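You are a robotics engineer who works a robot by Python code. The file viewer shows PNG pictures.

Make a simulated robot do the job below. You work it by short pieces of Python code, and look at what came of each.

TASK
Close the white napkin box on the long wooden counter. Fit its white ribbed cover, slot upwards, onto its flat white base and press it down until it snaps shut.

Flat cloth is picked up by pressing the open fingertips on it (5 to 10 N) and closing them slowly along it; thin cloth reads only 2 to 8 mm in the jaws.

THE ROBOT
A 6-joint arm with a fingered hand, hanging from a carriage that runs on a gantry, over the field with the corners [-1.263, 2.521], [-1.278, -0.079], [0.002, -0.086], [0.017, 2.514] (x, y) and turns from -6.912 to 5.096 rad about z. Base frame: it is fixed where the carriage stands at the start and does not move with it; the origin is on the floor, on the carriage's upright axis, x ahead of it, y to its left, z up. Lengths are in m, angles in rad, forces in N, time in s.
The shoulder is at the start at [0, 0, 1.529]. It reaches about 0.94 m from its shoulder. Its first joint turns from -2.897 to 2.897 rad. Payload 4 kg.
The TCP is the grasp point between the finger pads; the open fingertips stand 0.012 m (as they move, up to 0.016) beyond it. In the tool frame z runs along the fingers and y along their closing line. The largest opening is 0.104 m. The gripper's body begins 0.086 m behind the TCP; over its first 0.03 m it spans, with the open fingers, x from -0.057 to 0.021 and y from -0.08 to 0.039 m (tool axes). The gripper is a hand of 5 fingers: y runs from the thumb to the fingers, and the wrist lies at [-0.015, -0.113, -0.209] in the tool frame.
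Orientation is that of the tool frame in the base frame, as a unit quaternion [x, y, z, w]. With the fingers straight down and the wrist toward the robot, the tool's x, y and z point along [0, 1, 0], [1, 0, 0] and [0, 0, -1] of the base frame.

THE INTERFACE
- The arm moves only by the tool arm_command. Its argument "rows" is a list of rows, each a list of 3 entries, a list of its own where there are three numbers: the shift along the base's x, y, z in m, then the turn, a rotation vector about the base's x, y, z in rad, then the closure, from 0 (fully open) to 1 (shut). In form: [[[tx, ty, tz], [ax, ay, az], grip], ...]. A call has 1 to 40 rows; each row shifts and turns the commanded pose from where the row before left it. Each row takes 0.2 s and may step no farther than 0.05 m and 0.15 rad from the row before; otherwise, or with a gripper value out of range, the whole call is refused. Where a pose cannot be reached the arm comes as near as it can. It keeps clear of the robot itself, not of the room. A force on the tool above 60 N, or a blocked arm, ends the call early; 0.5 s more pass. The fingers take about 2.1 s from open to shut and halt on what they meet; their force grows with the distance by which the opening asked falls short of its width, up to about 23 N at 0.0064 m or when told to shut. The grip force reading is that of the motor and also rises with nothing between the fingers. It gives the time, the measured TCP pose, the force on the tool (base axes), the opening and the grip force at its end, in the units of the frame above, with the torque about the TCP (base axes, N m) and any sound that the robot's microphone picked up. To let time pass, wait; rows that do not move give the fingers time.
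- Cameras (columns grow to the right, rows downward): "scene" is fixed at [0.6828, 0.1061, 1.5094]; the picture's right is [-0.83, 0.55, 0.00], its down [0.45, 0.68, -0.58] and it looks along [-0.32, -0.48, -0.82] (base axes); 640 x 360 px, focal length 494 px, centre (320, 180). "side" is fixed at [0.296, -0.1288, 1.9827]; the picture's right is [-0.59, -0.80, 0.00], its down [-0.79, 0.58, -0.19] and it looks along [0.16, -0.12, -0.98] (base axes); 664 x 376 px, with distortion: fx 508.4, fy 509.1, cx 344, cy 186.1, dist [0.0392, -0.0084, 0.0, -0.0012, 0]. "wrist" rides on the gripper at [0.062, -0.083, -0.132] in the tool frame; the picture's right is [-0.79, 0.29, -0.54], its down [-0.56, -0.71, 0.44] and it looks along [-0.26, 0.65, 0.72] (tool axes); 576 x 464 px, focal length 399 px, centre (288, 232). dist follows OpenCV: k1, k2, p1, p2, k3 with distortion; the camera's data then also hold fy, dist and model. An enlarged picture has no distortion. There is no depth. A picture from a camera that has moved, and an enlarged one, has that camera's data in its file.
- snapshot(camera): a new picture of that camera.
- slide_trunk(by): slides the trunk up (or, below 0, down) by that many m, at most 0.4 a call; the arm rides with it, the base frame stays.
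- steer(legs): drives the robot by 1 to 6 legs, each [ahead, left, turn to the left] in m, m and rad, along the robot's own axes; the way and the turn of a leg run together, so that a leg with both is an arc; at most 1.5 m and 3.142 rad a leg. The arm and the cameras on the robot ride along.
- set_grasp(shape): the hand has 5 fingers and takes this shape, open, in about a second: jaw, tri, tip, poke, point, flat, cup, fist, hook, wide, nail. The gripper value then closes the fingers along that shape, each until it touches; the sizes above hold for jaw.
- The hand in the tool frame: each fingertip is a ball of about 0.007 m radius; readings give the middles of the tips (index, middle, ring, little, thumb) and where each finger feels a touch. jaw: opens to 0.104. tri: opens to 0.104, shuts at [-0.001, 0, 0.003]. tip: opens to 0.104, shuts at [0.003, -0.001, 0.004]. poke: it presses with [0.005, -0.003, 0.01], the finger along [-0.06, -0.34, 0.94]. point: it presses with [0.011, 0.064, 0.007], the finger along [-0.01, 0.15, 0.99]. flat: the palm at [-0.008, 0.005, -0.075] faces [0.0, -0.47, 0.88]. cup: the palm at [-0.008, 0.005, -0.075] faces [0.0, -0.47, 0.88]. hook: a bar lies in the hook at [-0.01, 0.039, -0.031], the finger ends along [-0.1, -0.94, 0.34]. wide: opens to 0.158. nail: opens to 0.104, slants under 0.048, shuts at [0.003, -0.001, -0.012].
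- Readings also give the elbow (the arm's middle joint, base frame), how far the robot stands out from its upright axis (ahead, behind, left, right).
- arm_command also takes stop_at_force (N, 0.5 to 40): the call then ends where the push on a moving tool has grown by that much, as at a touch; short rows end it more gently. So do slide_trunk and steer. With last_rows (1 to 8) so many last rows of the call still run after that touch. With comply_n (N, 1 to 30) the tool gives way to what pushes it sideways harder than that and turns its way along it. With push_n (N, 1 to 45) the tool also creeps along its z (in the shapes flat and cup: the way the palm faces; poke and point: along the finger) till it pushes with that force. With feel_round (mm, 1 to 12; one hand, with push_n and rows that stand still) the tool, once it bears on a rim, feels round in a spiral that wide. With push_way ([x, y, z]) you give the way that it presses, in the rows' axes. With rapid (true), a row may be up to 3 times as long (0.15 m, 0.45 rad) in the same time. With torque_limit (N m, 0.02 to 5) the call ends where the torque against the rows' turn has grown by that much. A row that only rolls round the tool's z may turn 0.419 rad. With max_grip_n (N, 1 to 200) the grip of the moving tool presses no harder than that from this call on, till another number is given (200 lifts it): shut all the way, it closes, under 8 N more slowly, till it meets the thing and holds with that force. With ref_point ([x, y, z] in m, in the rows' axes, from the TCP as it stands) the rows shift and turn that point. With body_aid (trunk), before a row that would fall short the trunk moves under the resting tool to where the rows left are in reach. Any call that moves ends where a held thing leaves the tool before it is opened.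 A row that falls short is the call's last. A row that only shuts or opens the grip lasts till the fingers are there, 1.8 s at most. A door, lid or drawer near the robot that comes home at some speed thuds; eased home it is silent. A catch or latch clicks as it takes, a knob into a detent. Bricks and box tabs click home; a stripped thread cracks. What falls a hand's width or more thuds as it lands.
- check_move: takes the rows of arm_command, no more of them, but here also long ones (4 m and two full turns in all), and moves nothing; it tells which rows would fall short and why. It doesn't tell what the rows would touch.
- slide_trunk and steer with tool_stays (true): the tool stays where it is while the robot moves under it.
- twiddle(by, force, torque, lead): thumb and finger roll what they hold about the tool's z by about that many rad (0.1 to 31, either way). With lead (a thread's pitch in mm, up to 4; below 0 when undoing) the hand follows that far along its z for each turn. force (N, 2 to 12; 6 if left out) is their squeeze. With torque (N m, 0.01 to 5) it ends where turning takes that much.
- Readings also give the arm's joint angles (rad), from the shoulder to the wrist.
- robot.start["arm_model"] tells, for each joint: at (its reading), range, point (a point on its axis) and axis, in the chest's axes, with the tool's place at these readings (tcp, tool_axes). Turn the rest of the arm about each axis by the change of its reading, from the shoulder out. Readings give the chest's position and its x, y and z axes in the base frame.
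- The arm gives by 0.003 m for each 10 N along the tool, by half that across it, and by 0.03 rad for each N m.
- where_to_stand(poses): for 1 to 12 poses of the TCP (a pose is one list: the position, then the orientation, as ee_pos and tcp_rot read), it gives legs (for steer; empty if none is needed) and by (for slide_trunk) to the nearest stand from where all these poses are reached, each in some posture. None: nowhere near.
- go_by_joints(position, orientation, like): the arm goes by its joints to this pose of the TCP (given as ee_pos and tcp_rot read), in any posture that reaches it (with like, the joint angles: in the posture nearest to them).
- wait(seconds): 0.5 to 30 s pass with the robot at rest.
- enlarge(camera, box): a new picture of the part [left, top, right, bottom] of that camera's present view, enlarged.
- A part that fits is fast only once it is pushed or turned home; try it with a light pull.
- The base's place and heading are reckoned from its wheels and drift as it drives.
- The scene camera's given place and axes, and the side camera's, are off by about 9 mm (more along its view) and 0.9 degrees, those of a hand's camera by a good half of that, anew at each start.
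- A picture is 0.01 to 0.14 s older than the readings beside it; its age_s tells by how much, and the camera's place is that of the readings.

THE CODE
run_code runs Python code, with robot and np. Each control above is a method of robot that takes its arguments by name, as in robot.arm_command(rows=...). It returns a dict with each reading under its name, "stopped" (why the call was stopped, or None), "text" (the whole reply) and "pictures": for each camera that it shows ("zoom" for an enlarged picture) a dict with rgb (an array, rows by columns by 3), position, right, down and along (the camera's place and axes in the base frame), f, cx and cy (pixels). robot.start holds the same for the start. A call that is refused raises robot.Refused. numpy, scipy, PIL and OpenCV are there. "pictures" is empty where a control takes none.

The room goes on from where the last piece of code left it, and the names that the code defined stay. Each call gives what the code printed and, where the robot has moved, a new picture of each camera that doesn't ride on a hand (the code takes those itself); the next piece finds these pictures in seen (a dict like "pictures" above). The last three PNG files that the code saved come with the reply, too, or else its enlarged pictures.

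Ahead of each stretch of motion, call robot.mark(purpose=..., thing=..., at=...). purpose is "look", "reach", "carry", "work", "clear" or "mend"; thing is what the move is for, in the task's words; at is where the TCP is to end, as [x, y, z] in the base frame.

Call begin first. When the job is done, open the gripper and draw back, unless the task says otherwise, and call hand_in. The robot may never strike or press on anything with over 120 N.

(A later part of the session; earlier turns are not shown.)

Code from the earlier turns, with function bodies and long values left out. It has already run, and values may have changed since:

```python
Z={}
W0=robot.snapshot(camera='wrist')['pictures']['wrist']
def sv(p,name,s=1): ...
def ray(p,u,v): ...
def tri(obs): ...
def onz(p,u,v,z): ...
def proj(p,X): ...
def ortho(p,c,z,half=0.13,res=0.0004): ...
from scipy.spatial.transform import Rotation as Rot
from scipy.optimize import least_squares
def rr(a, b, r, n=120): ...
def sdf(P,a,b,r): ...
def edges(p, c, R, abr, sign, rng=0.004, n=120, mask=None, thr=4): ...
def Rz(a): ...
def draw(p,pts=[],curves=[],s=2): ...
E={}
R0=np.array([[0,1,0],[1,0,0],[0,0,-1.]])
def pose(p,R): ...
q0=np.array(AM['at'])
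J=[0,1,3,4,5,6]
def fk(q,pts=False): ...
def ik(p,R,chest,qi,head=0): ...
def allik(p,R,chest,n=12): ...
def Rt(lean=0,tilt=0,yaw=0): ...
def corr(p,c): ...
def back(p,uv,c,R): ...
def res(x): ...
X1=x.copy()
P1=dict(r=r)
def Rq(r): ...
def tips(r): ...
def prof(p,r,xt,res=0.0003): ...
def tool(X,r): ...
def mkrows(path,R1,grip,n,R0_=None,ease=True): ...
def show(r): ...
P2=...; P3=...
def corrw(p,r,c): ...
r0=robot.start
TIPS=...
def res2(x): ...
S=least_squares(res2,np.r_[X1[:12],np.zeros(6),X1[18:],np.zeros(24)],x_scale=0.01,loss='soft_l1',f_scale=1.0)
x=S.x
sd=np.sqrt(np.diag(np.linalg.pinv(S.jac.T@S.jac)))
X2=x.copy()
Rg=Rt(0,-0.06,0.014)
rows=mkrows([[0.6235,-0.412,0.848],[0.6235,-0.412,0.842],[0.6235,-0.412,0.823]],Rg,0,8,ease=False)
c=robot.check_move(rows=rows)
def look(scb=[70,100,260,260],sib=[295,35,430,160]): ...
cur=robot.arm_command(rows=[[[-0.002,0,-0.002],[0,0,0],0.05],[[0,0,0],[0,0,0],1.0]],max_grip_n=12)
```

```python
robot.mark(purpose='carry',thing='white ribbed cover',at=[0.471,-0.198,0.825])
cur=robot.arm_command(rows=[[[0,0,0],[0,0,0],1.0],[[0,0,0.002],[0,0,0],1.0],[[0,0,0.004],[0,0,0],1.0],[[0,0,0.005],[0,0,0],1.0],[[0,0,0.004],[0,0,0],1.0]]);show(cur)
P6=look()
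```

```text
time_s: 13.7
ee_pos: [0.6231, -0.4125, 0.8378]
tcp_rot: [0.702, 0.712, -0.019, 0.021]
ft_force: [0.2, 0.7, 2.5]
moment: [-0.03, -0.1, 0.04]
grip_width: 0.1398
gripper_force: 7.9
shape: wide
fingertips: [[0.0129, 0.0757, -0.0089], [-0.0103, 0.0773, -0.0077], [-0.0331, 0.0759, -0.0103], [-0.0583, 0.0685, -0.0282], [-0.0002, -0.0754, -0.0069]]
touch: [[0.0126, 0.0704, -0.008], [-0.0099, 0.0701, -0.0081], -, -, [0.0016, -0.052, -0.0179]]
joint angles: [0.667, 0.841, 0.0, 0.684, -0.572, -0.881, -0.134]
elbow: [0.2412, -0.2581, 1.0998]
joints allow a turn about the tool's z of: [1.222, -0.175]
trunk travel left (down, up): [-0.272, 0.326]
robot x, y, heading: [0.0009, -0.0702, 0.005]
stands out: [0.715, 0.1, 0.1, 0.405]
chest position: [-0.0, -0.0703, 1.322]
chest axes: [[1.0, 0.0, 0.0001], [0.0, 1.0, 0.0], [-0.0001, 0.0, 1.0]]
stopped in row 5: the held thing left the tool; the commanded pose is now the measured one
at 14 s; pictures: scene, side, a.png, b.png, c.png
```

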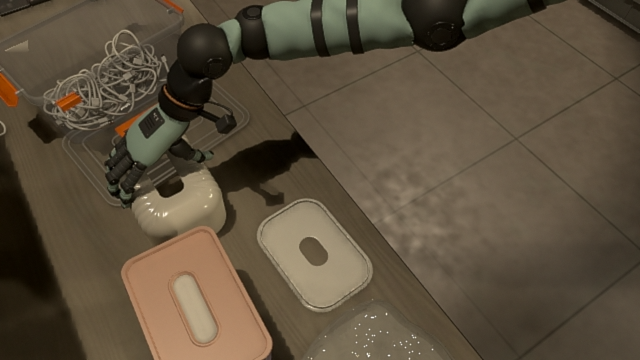

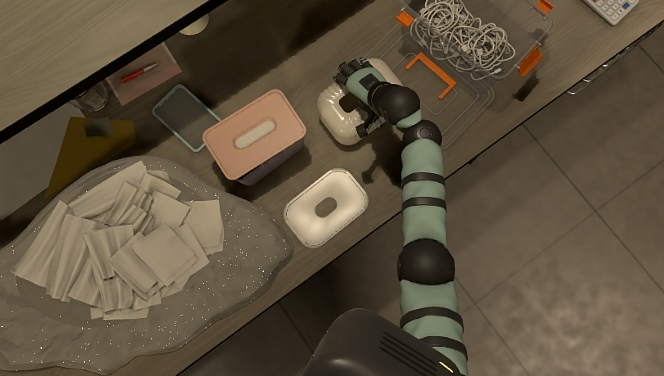

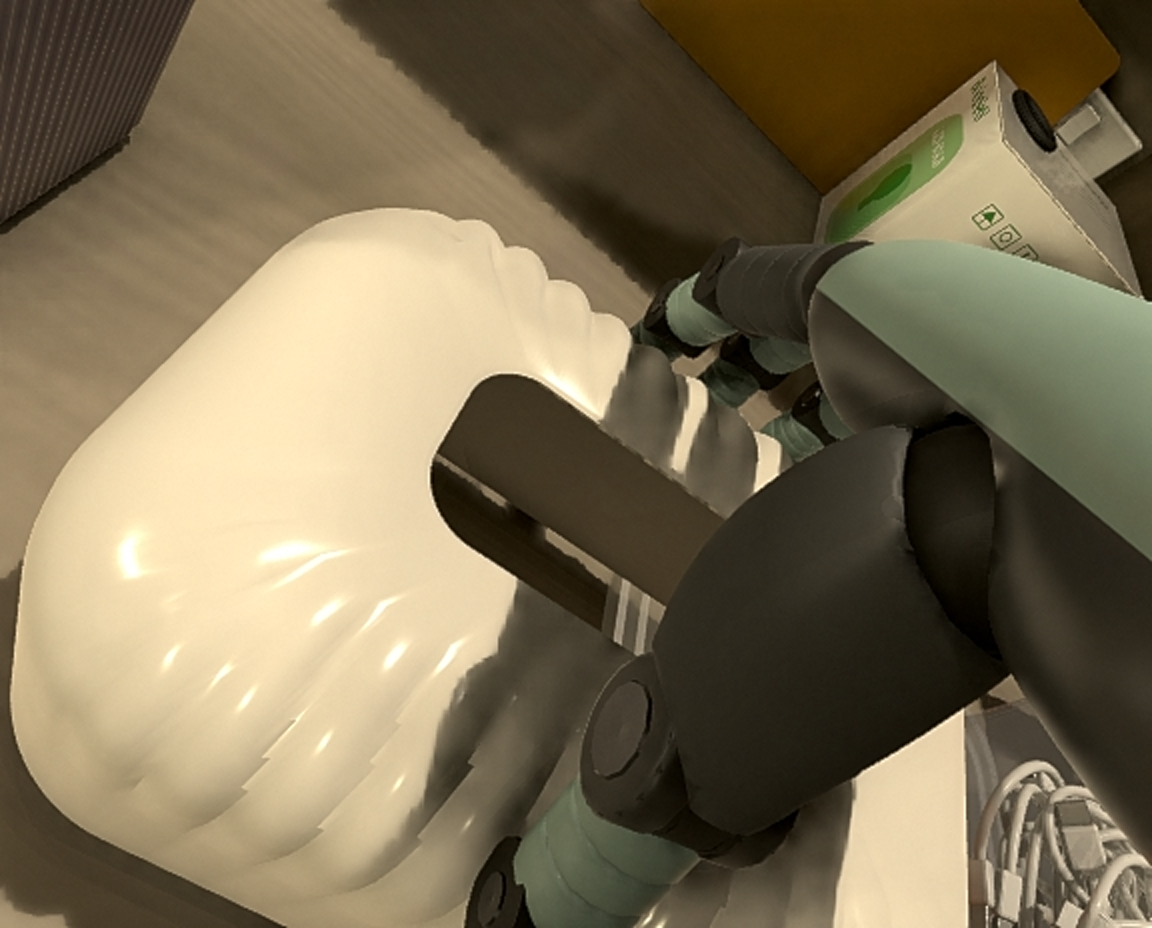

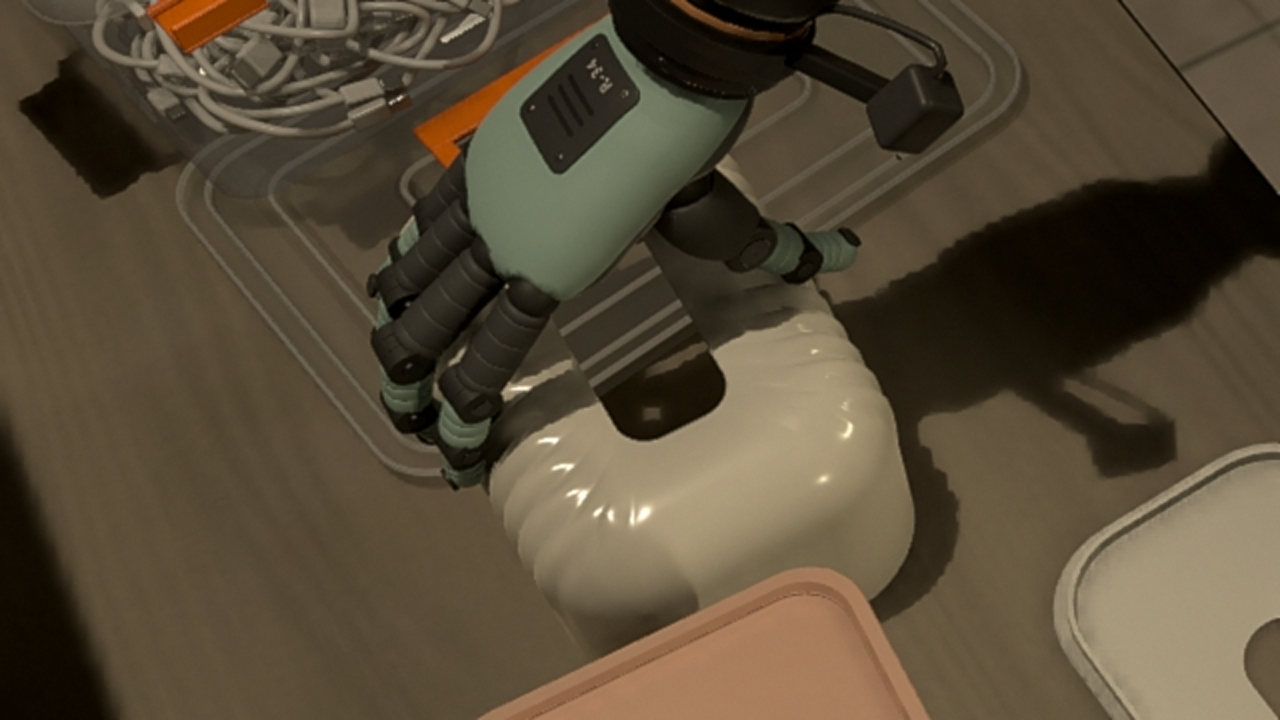

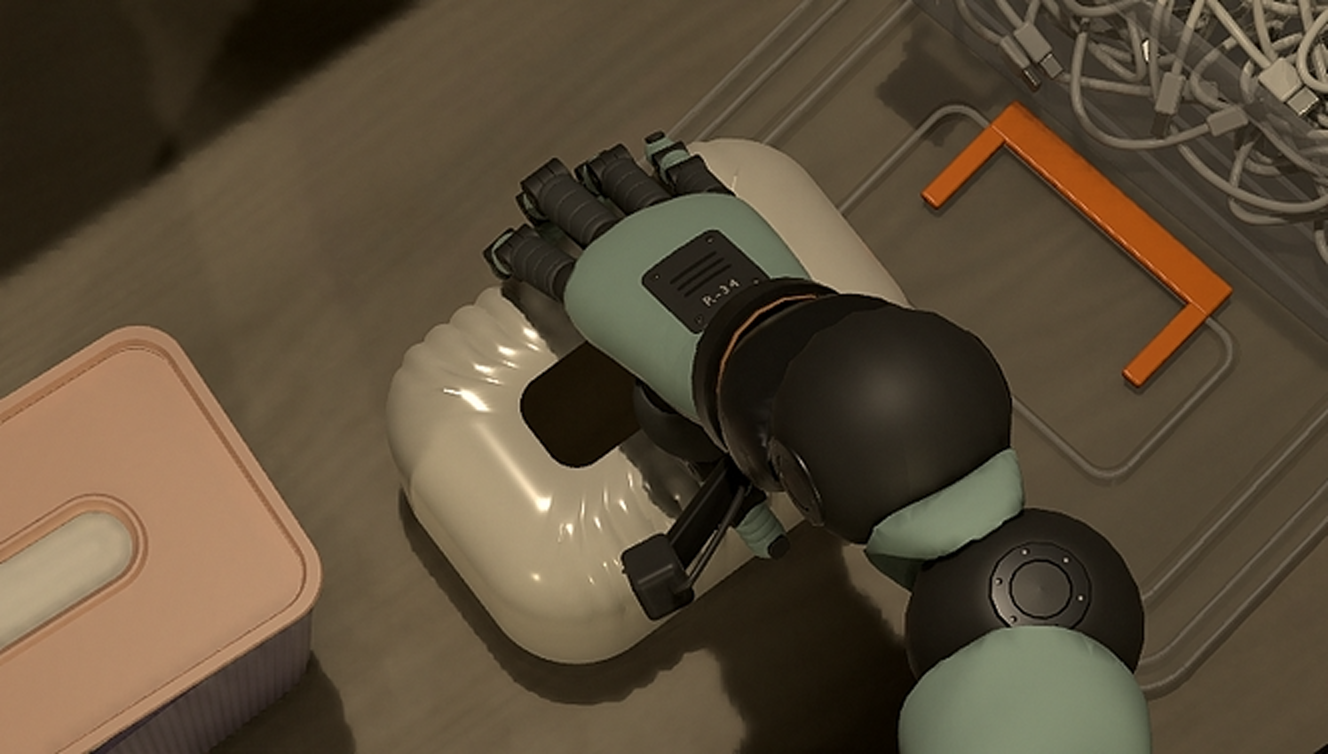

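```python
ch2=np.array([0,-0.0703,1.5294])
for lean in (0,0.1):
  for dz in (-0.09,-0.12,-0.15,-0.18,-0.207):
    s='lean %.2f dz %.2f '%(lean,dz)
    for p,R in (([0.584,-0.415,0.892],Rt(lean,-0.06,0.012)),([0.584,-0.415,0.83],Rt(lean,-0.06,0.012)),([0.433,-0.203,0.82],Rt(lean,0,0.04)),([0.433,-0.203,0.86],Rt(lean,0,0.04)),([0.477,-0.203,0.88],Rt(lean,0,0.04))):
        q,e=ik(p,R,ch2+[0,0,dz],q0[J]); s+=' | e%.3f el%.2f j5 %.2f'%(e,q[2],q[3])
    print(s)
```

```text
lean 0.00 dz -0.09  | e0.000 el0.68 j5 -0.54 | e0.008 el0.20 j5 -0.38 | e0.000 el1.57 j5 -0.62 | e0.000 el1.69 j5 -0.77 | e0.000 el1.62 j5 -0.74
lean 0.00 dz -0.12  | e0.000 el0.81 j5 -0.62 | e0.000 el0.44 j5 -0.46 | e0.000 el1.66 j5 -0.73 | e0.000 el1.76 j5 -0.94 | e0.000 el1.69 j5 -0.91
lean 0.00 dz -0.15  | e0.000 el0.91 j5 -0.71 | e0.000 el0.67 j5 -0.54 | e0.000 el1.74 j5 -0.88 | e0.000 el1.82 j5 -1.17 | e0.000 el1.74 j5 -1.15
lean 0.00 dz -0.18  | e0.000 el0.97 j5 -0.81 | e0.000 el0.80 j5 -0.61 | e0.000 el1.80 j5 -1.09 | e0.000 el1.87 j5 -1.47 | e0.000 el1.78 j5 -1.44
lean 0.00 dz -0.21  | e0.000 el1.02 j5 -0.91 | e0.000 el0.89 j5 -0.69 | e0.000 el1.85 j5 -1.33 | e0.014 el1.95 j5 -1.47 | e0.013 el1.84 j5 -1.47
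lean 0.10 dz -0.09  | e0.000 el0.74 j5 -0.60 | e0.005 el0.20 j5 -0.45 | e0.000 el1.58 j5 -0.63 | e0.000 el1.70 j5 -0.75 | e0.000 el1.65 j5 -0.71
lean 0.10 dz -0.12  | e0.000 el0.87 j5 -0.67 | e0.000 el0.53 j5 -0.53 | e0.000 el1.67 j5 -0.72 | e0.000 el1.79 j5 -0.87 | e0.000 el1.73 j5 -0.83
lean 0.10 dz -0.15  | e0.000 el0.96 j5 -0.75 | e0.000 el0.73 j5 -0.60 | e0.000 el1.76 j5 -0.83 | e0.000 el1.86 j5 -1.04 | e0.000 el1.79 j5 -1.00
lean 0.10 dz -0.18  | e0.000 el1.04 j5 -0.84 | e0.000 el0.86 j5 -0.66 | e0.000 el1.84 j5 -0.98 | e0.000 el1.92 j5 -1.25 | e0.000 el1.84 j5 -1.22
lean 0.10 dz -0.21  | e0.000 el1.09 j5 -0.92 | e0.000 el0.95 j5 -0.73 | e0.000 el1.90 j5 -1.15 | e0.001 el1.98 j5 -1.47 | e0.000 el1.88 j5 -1.46
at 14 s; pictures: none, as the robot has not moved
```

```python
robot.mark(purpose='mend',thing='white ribbed cover',at=[0.584,-0.414,0.832])
rows=[[[0,0,0.002],[0,0,0],0.0]]
rr_=mkrows([[0.622,-0.4125,0.888],[0.584,-0.413,0.890]],Rt(0,-0.06,0.014),0,6)
cur=robot.arm_command(rows=rows+rr_);print(cur['ee_pos'],cur['ft_force'],cur['stopped'])
cur=robot.set_grasp(shape='tri');print(cur['fingertips'])
cur=robot.arm_command(rows=[[[0,0,0],[0,0,0],0.40]]);show(cur)
P7=look(scb=[80,80,270,250])
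```

```text
[0.5848, -0.4124, 0.8931] [-0.1, -0.7, 0.4] None
[[0.0114, 0.0578, 0.0027], [-0.0102, 0.0602, 0.004], [-0.0259, -0.0065, -0.0494], [-0.0417, -0.0099, -0.055], [-0.0001, -0.0606, 0.0006]]
time_s: 18.0
ee_pos: [0.5847, -0.4125, 0.8931]
tcp_rot: [0.702, 0.712, -0.022, 0.022]
ft_force: [-0.3, -0.1, 0.2]
mean force: [-0.28, -0.03, -0.1]
moment: [0.01, 0.0, 0.01]
grip_width: 0.0633
gripper_force: 0.1
shape: tri
fingertips: [[0.0097, 0.0385, 0.0032], [-0.0099, 0.038, 0.0042], [-0.0256, -0.0076, -0.0549], [-0.0415, -0.0097, -0.0619], [0.0001, -0.0397, 0.0035]]
joint angles: [0.74, 0.761, 0.0, 1.026, -0.911, -1.079, 0.182]
elbow: [0.2105, -0.2598, 1.0772]
joints allow a turn about the tool's z of: [0.349, -0.349]
trunk travel left (down, up): [-0.272, 0.326]
robot x, y, heading: [0.001, -0.0702, 0.005]
stands out: [0.653, 0.1, 0.1, 0.41]
chest position: [-0.0001, -0.0703, 1.322]
chest axes: [[1.0, 0.0, 0.0], [0.0, 1.0, 0.0], [0.0, 0.0, 1.0]]
at 18 s; pictures: scene, side, a.png, b.png, c.png
```

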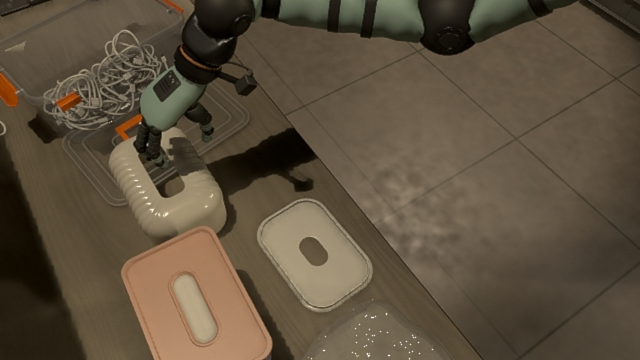

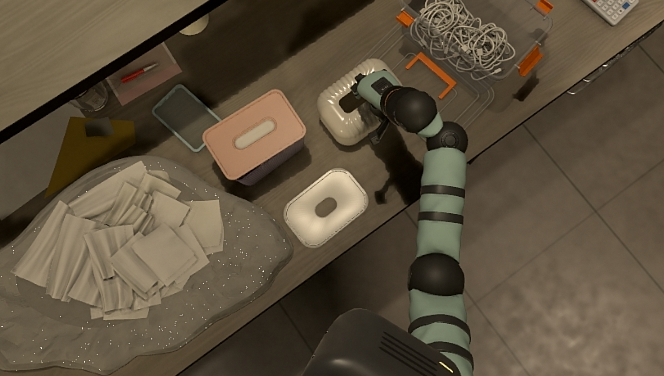

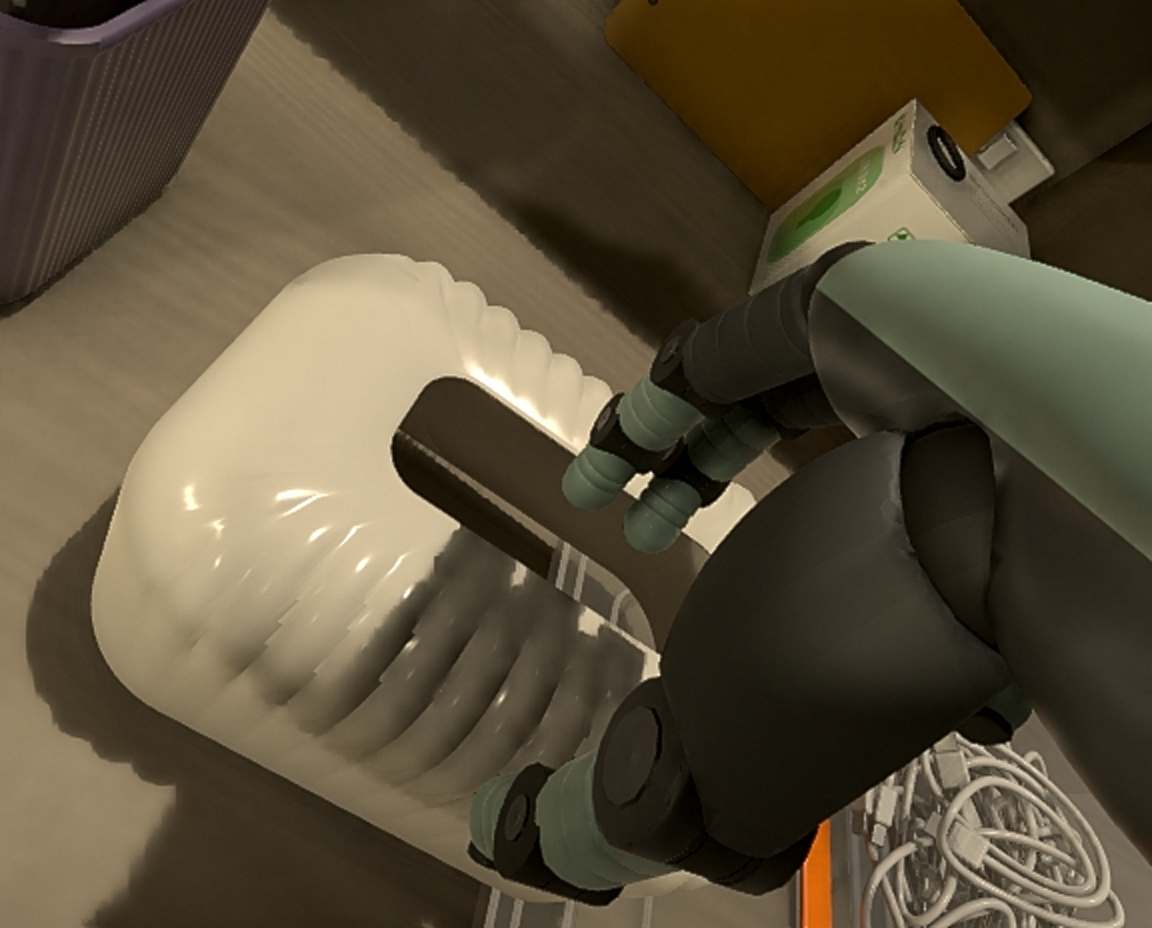

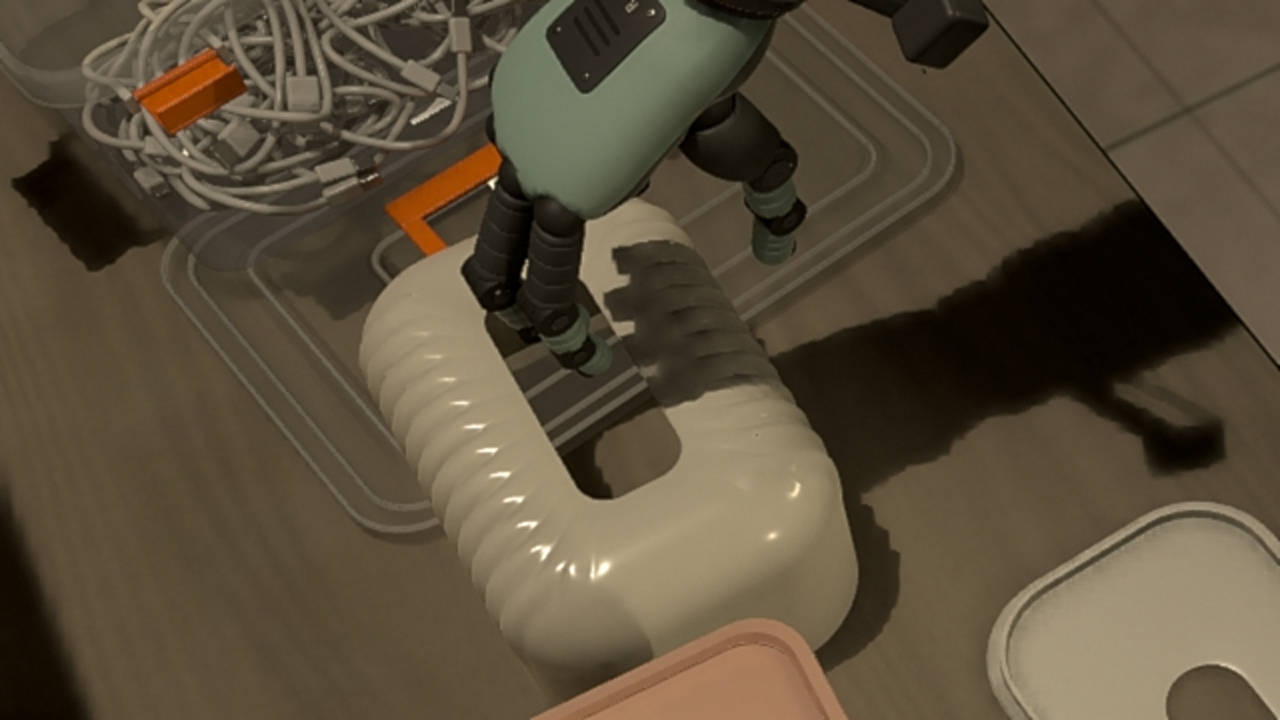

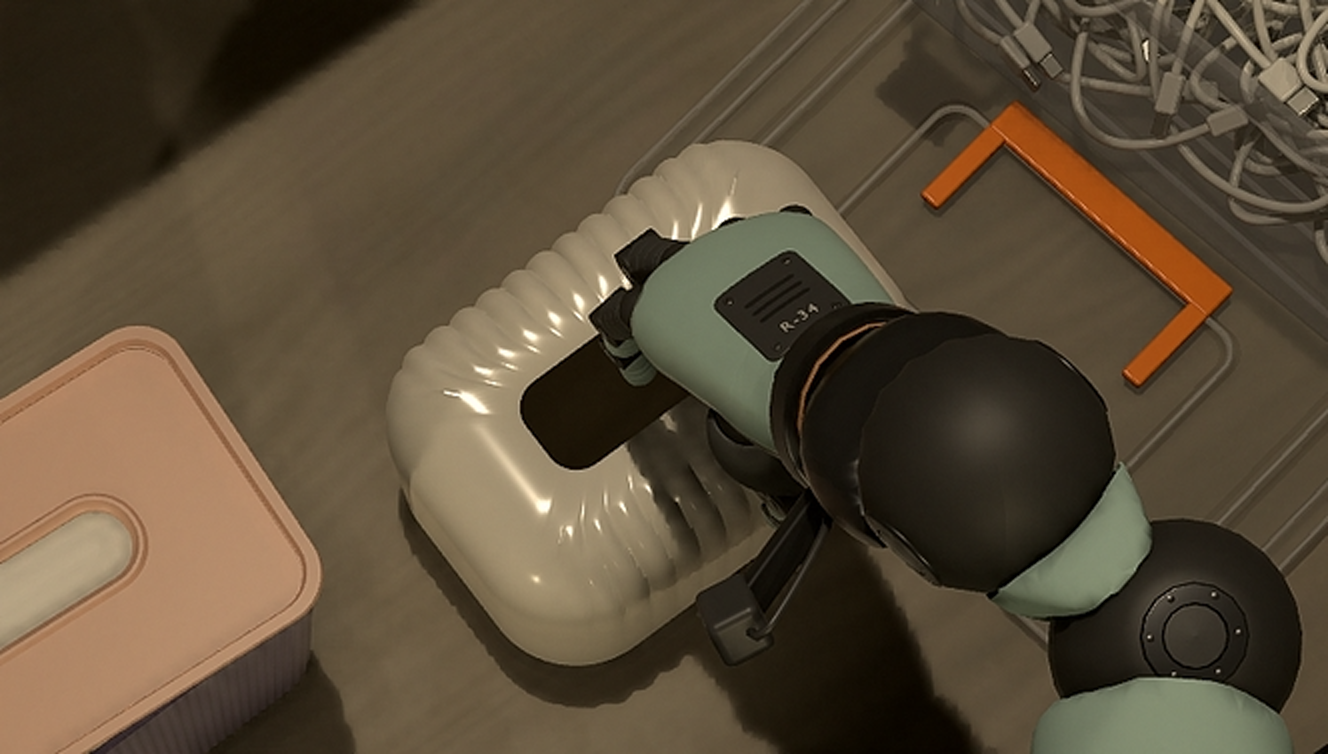

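```python
def cams(P):
    return dict(w=corrw(P['w'],P['r'],X2[12:18]),sc=corr(P['sc'],X2[6:12]),si=corr(P['si'],X2[0:6]))
c7=cams(P7)
for n,(u,v),(a_,b_) in (('t mcp',(783,172),(632,755)),('t ip',(793,222),(516,820)),('i pip',(560,327),(671,353)),('i dip',(574,360),(607,420))):
    X,e=tri([(c7['sc'],u/2,v/2),(c7['w'],a_/2,b_/2)]);print(n,tool(X,cur),e)
o,d=ray(c7['sc'],500/2,298/2)
for xt in (-0.001,):
    ot=tool(o,cur);dt=d@Rq(cur);print('m pip',ot+dt*(xt-ot[0])/dt[0])
o,d=ray(c7['sc'],527/2,335/2);ot=tool(o,cur);dt=d@Rq(cur);print('m dip',ot+dt*(-0.002-ot[0])/dt[0])
so=X2[34:37]
def fitslot(P,s,rv,masks,rng=0.003,prior=None):
    c=cams(P)
    for it in range(3):
        R=Rot.from_rotvec(rv).as_matrix()
        Es={k:edges(c[k],s,R,so,1,rng=rng if it==0 else 0.0015,mask=m,thr=3) for k,m in masks.items()}
        def f(x):
            R=Rot.from_rotvec(x[3:]).as_matrix()
            return np.concatenate([sdf(back(c[k],e,x[:3],R),*so)/0.0005 for k,e in Es.items() if len(e)]+([prior(x)] if prior else []))
        S=least_squares(f,np.r_[s,rv],loss='cauchy',x_scale=0.01);s,rv=S.x[:3],S.x[3:]
    return s,rv,Es,np.median(np.abs(S.fun))
s7,rv7,Es,m=fitslot(P7,X2[28:31]+[-0.002,0,0],X2[31:34],dict(w=lambda a,m:a[1]>0.02 or (a[0]<0 and a[1]>-0.03),sc=lambda a,m:a[1]>-0.005,si=lambda a,m:a[1]>0.02),prior=lambda x:(x[3:5]-X2[31:33])/0.003)
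print(s7,rv7,m,{k:len(e) for k,e in Es.items()})
C=np.c_[rr(*so)[0],np.zeros(120)]@Rot.from_rotvec(rv7).as_matrix().T+s7
sv(np.hstack([draw(c7['w'],[Es['w']],[C])[200:900,100:900],draw(c7['sc'],[Es['sc']],[C])[:700,300:900],draw(c7['si'],[Es['si']],[C])[:700,350:900]]),'a.png')
print(tool(s7,cur))
```

```text
t mcp [ 0.0158 -0.0475 -0.053 ] [0.0001, 0.0001]
t ip [ 0.0102 -0.0483 -0.0165] [0.0, 0.0]
i pip [ 0.0187  0.0442 -0.0332] [0.0005, 0.0005]
i dip [ 0.016   0.0439 -0.0074] [0.0002, 0.0002]
m pip [-0.001   0.0566 -0.0359]
m dip [-0.002   0.0536 -0.0091]
[ 0.6279 -0.4144  0.8629] [-0.0598 -0.0117  0.0085] 0.14195015156566806 {'w': 59, 'sc': 56, 'si': 42}
[-0.0006  0.0432  0.0303]
at 18 s; pictures: a.png
```

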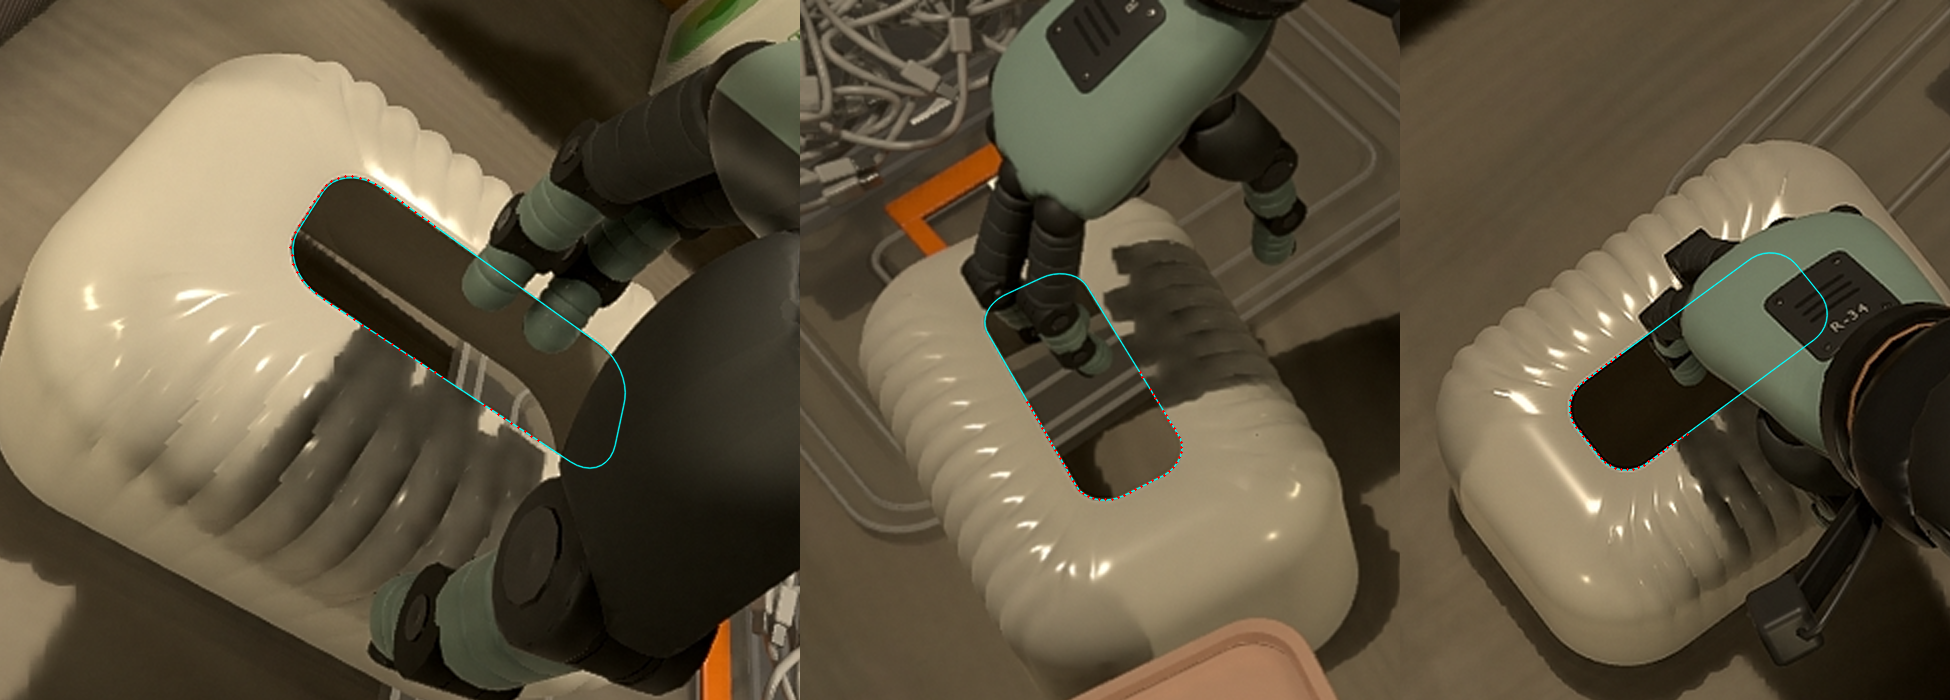

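```python
R=Rq(cur)
steps=[[0,-0.003,0.004],[0,-0.0025,0.008],[-0.0003,0,0.012],[-0.0003,0,0.012],[0,-0.001,0.012],[0,-0.002,0.008],[0,-0.001,0.0035]]
rows=[[(R@np.array(s)).tolist(),[0,0,-0.0007],0.40] for s in steps]
robot.mark(purpose='reach',thing='white ribbed cover',at=(np.array(cur['ee_pos'])+R@np.sum(steps,0)).round(4).tolist())
cur=robot.arm_command(rows=rows,stop_at_force=2.0);show(cur)
P8=look(scb=[90,100,280,260])
print(tool(s7,cur))
```

```text
time_s: 21.2
ee_pos: [0.5748, -0.4171, 0.8356]
tcp_rot: [0.702, 0.712, -0.023, 0.022]
ft_force: [-0.2, -0.5, 1.2]
moment: [0.03, -0.04, -0.04]
grip_width: 0.0633
gripper_force: 0.1
shape: tri
fingertips: [[0.0097, 0.0385, 0.0032], [-0.0099, 0.038, 0.0042], [-0.0264, -0.0081, -0.0553], [-0.0415, -0.0097, -0.0619], [0.0005, -0.0397, 0.0023]]
touch: [-, -, [-0.0285, 0.0247, -0.0276], -, -]
joint angles: [0.74, 0.703, 0.0, 0.949, -0.74, -0.986, -0.016]
elbow: [0.2021, -0.2513, 1.0562]
joints allow a turn about the tool's z of: [1.571, -0.349]
trunk travel left (down, up): [-0.272, 0.326]
robot x, y, heading: [0.001, -0.0702, 0.005]
stands out: [0.645, 0.1, 0.1, 0.403]
chest position: [-0.0001, -0.0703, 1.3219]
chest axes: [[1.0, 0.0, 0.0], [0.0, 1.0, 0.0], [0.0, 0.0, 1.0]]
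stopped in row 7: the force on the tool changed by as much as was asked; the commanded pose now lies on the row's line, as far along as the tool got
[ 0.0002  0.0531 -0.0274]
at 21 s; pictures: scene, side, a.png, b.png, c.png
```

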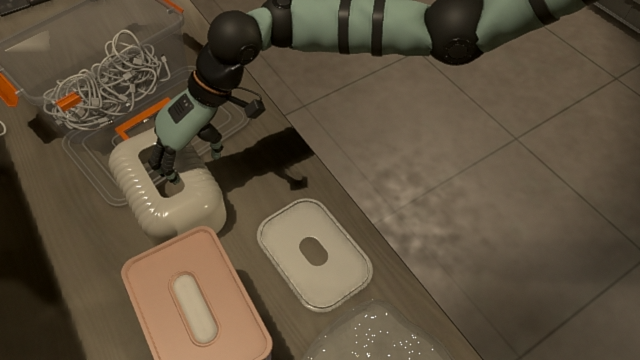

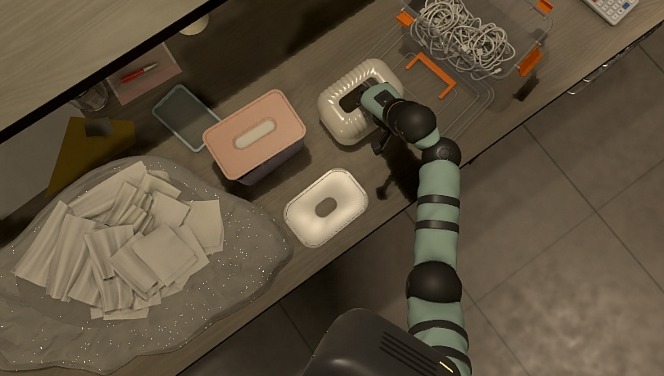

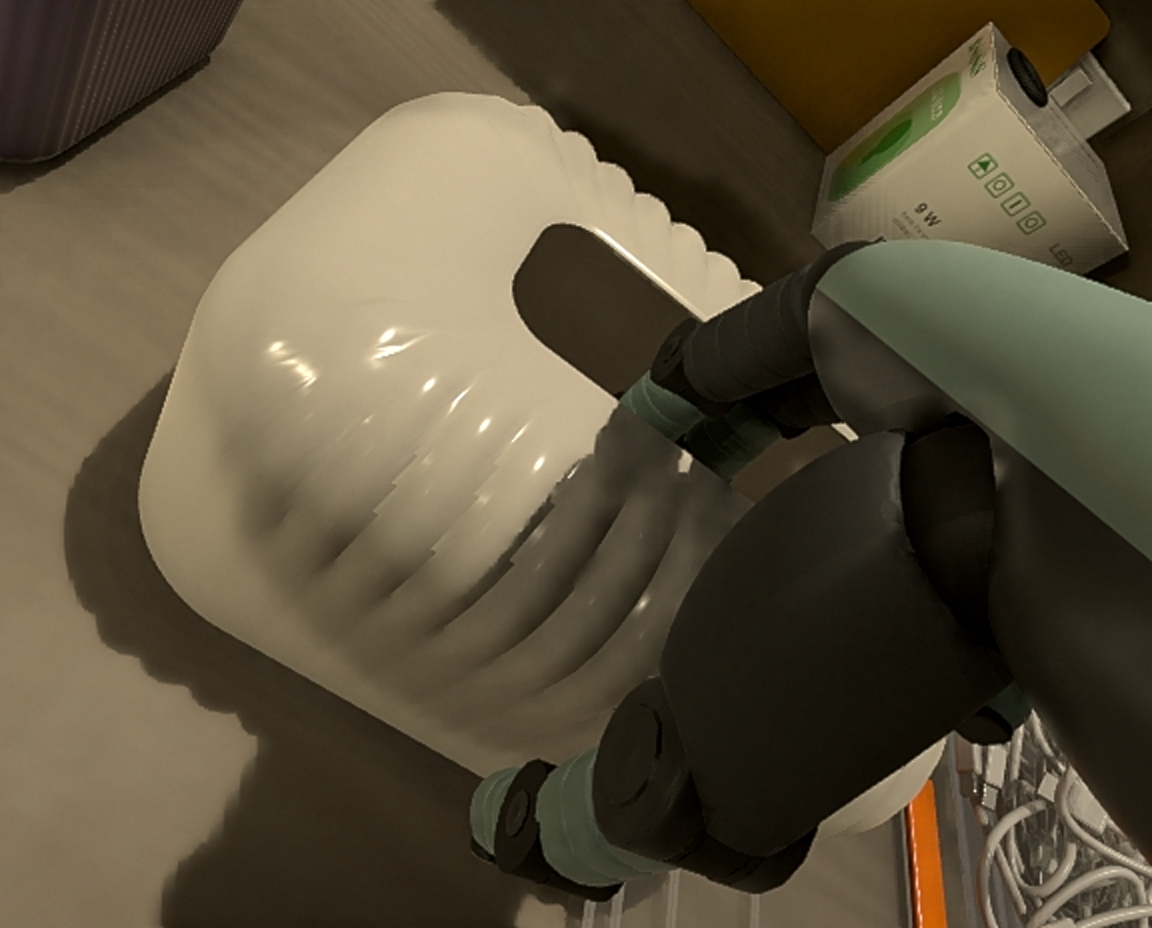

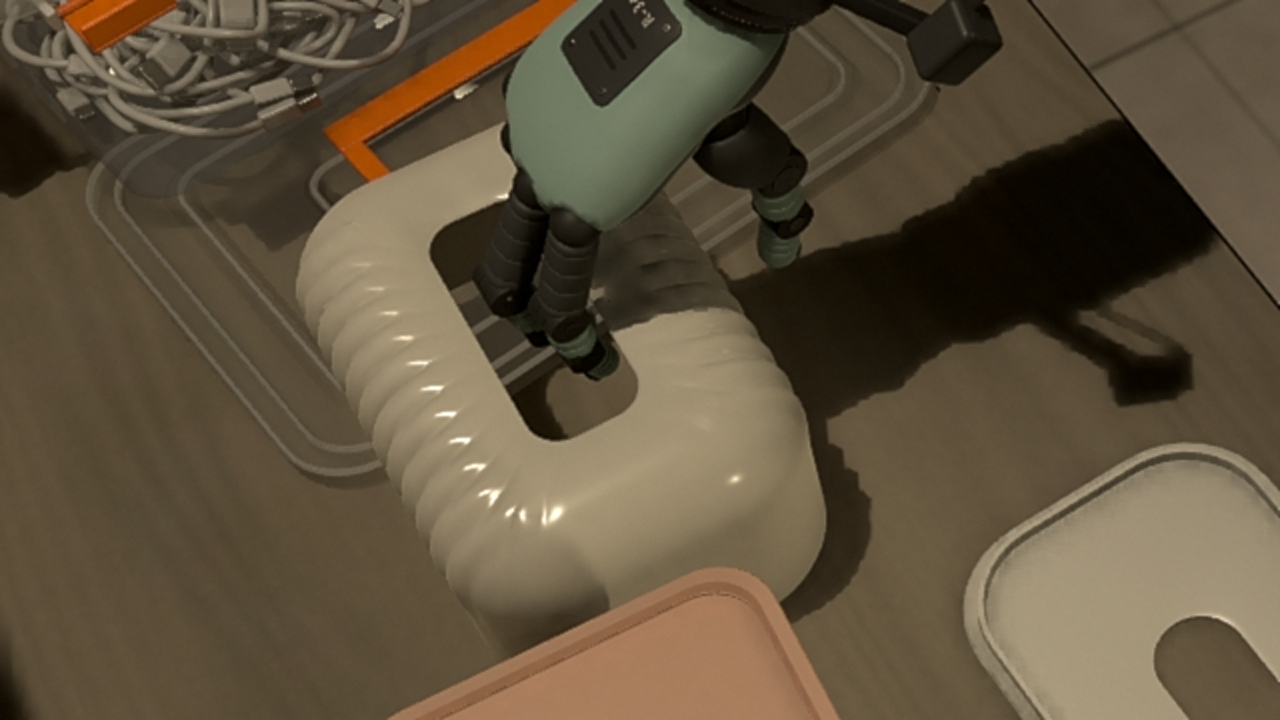

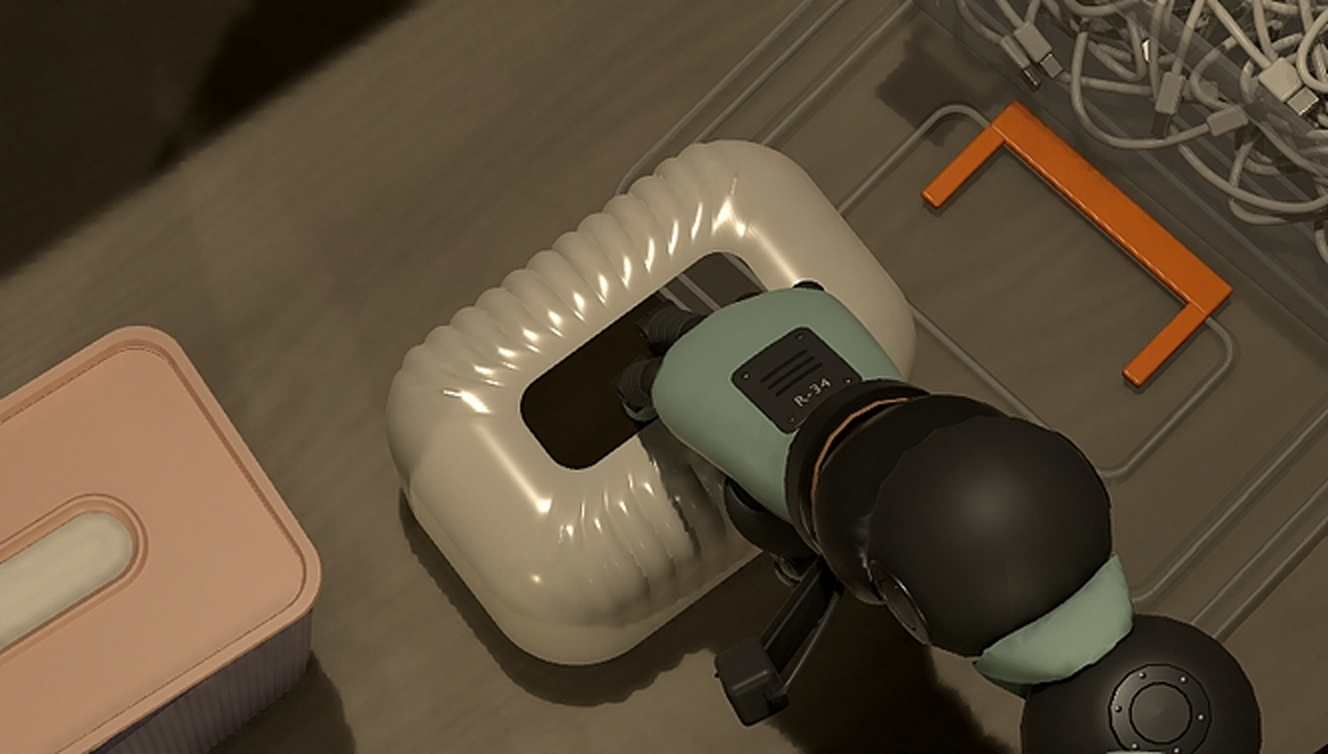

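```python
cur=robot.arm_command(rows=[[[0,0,0],[0,0,0],1.0],[[0,0,0],[0,0,0],1.0],[[0,0,0],[0,0,0],1.0]],max_grip_n=4);show(cur)
P9=look(scb=[90,100,280,260])
def slotpose(P,s,rv,rng=0.003):
    s,rv,Es,m=fitslot(P,s,rv,dict(w=lambda a,m:a[1]>0.022,sc=lambda a,m:a[1]>0.04 or a[0]>0.01,si=lambda a,m:a[1]>0.03 or a[0]>0.015),rng=rng)
    print('slot',s,rv,round(m,2),{k:len(e) for k,e in Es.items()})
    Rh=Rq(P['r']);print(' in tool',tool(s,P['r']),'rel rot',Rot.from_matrix(Rot.from_rotvec(rv).as_matrix()@(Rh@R0.T).T).as_rotvec())
    return s,rv,Es
s9,rv9,_=slotpose(P9,s7,rv7)
```

```text
time_s: 23.9
ee_pos: [0.5747, -0.4169, 0.8355]
tcp_rot: [0.703, 0.711, -0.024, 0.021]
ft_force: [-0.4, 0.4, 0.7]
mean force: [0.12, 0.18, 0.82]
moment: [-0.03, 0.1, 0.0]
grip_width: 0.0259
gripper_force: 4.0
shape: tri
fingertips: [[0.0078, 0.0282, 0.0039], [-0.0102, 0.0139, 0.0042], [-0.0264, -0.0072, -0.0611], [-0.0416, -0.0083, -0.0665], [-0.0001, -0.0214, 0.0035]]
touch: [[0.01, 0.0323, -0.0252], [-0.0104, 0.0315, -0.0247], [-0.0285, 0.021, -0.028], -, [-0.0001, -0.0151, 0.0026]]
joint angles: [0.738, 0.705, 0.0, 0.946, -0.74, -0.99, -0.016]
elbow: [0.2018, -0.2554, 1.0607]
joints allow a turn about the tool's z of: [1.571, -0.349]
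trunk travel left (down, up): [-0.272, 0.326]
robot x, y, heading: [0.0009, -0.0702, 0.005]
stands out: [0.629, 0.1, 0.1, 0.403]
chest position: [-0.0001, -0.0703, 1.322]
chest axes: [[1.0, 0.0, 0.0], [0.0, 1.0, 0.0], [0.0, 0.0, 1.0]]
slot [ 0.627  -0.4146  0.8629] [-0.0619 -0.0314  0.013 ] 0.08 {'w': 41, 'sc': 68, 'si': 70}
 in tool [-0.0001  0.0522 -0.0277] rel rot [ 0.0019 -0.0356  0.0028]
at 24 s; pictures: scene, side, a.png, b.png, c.png
```

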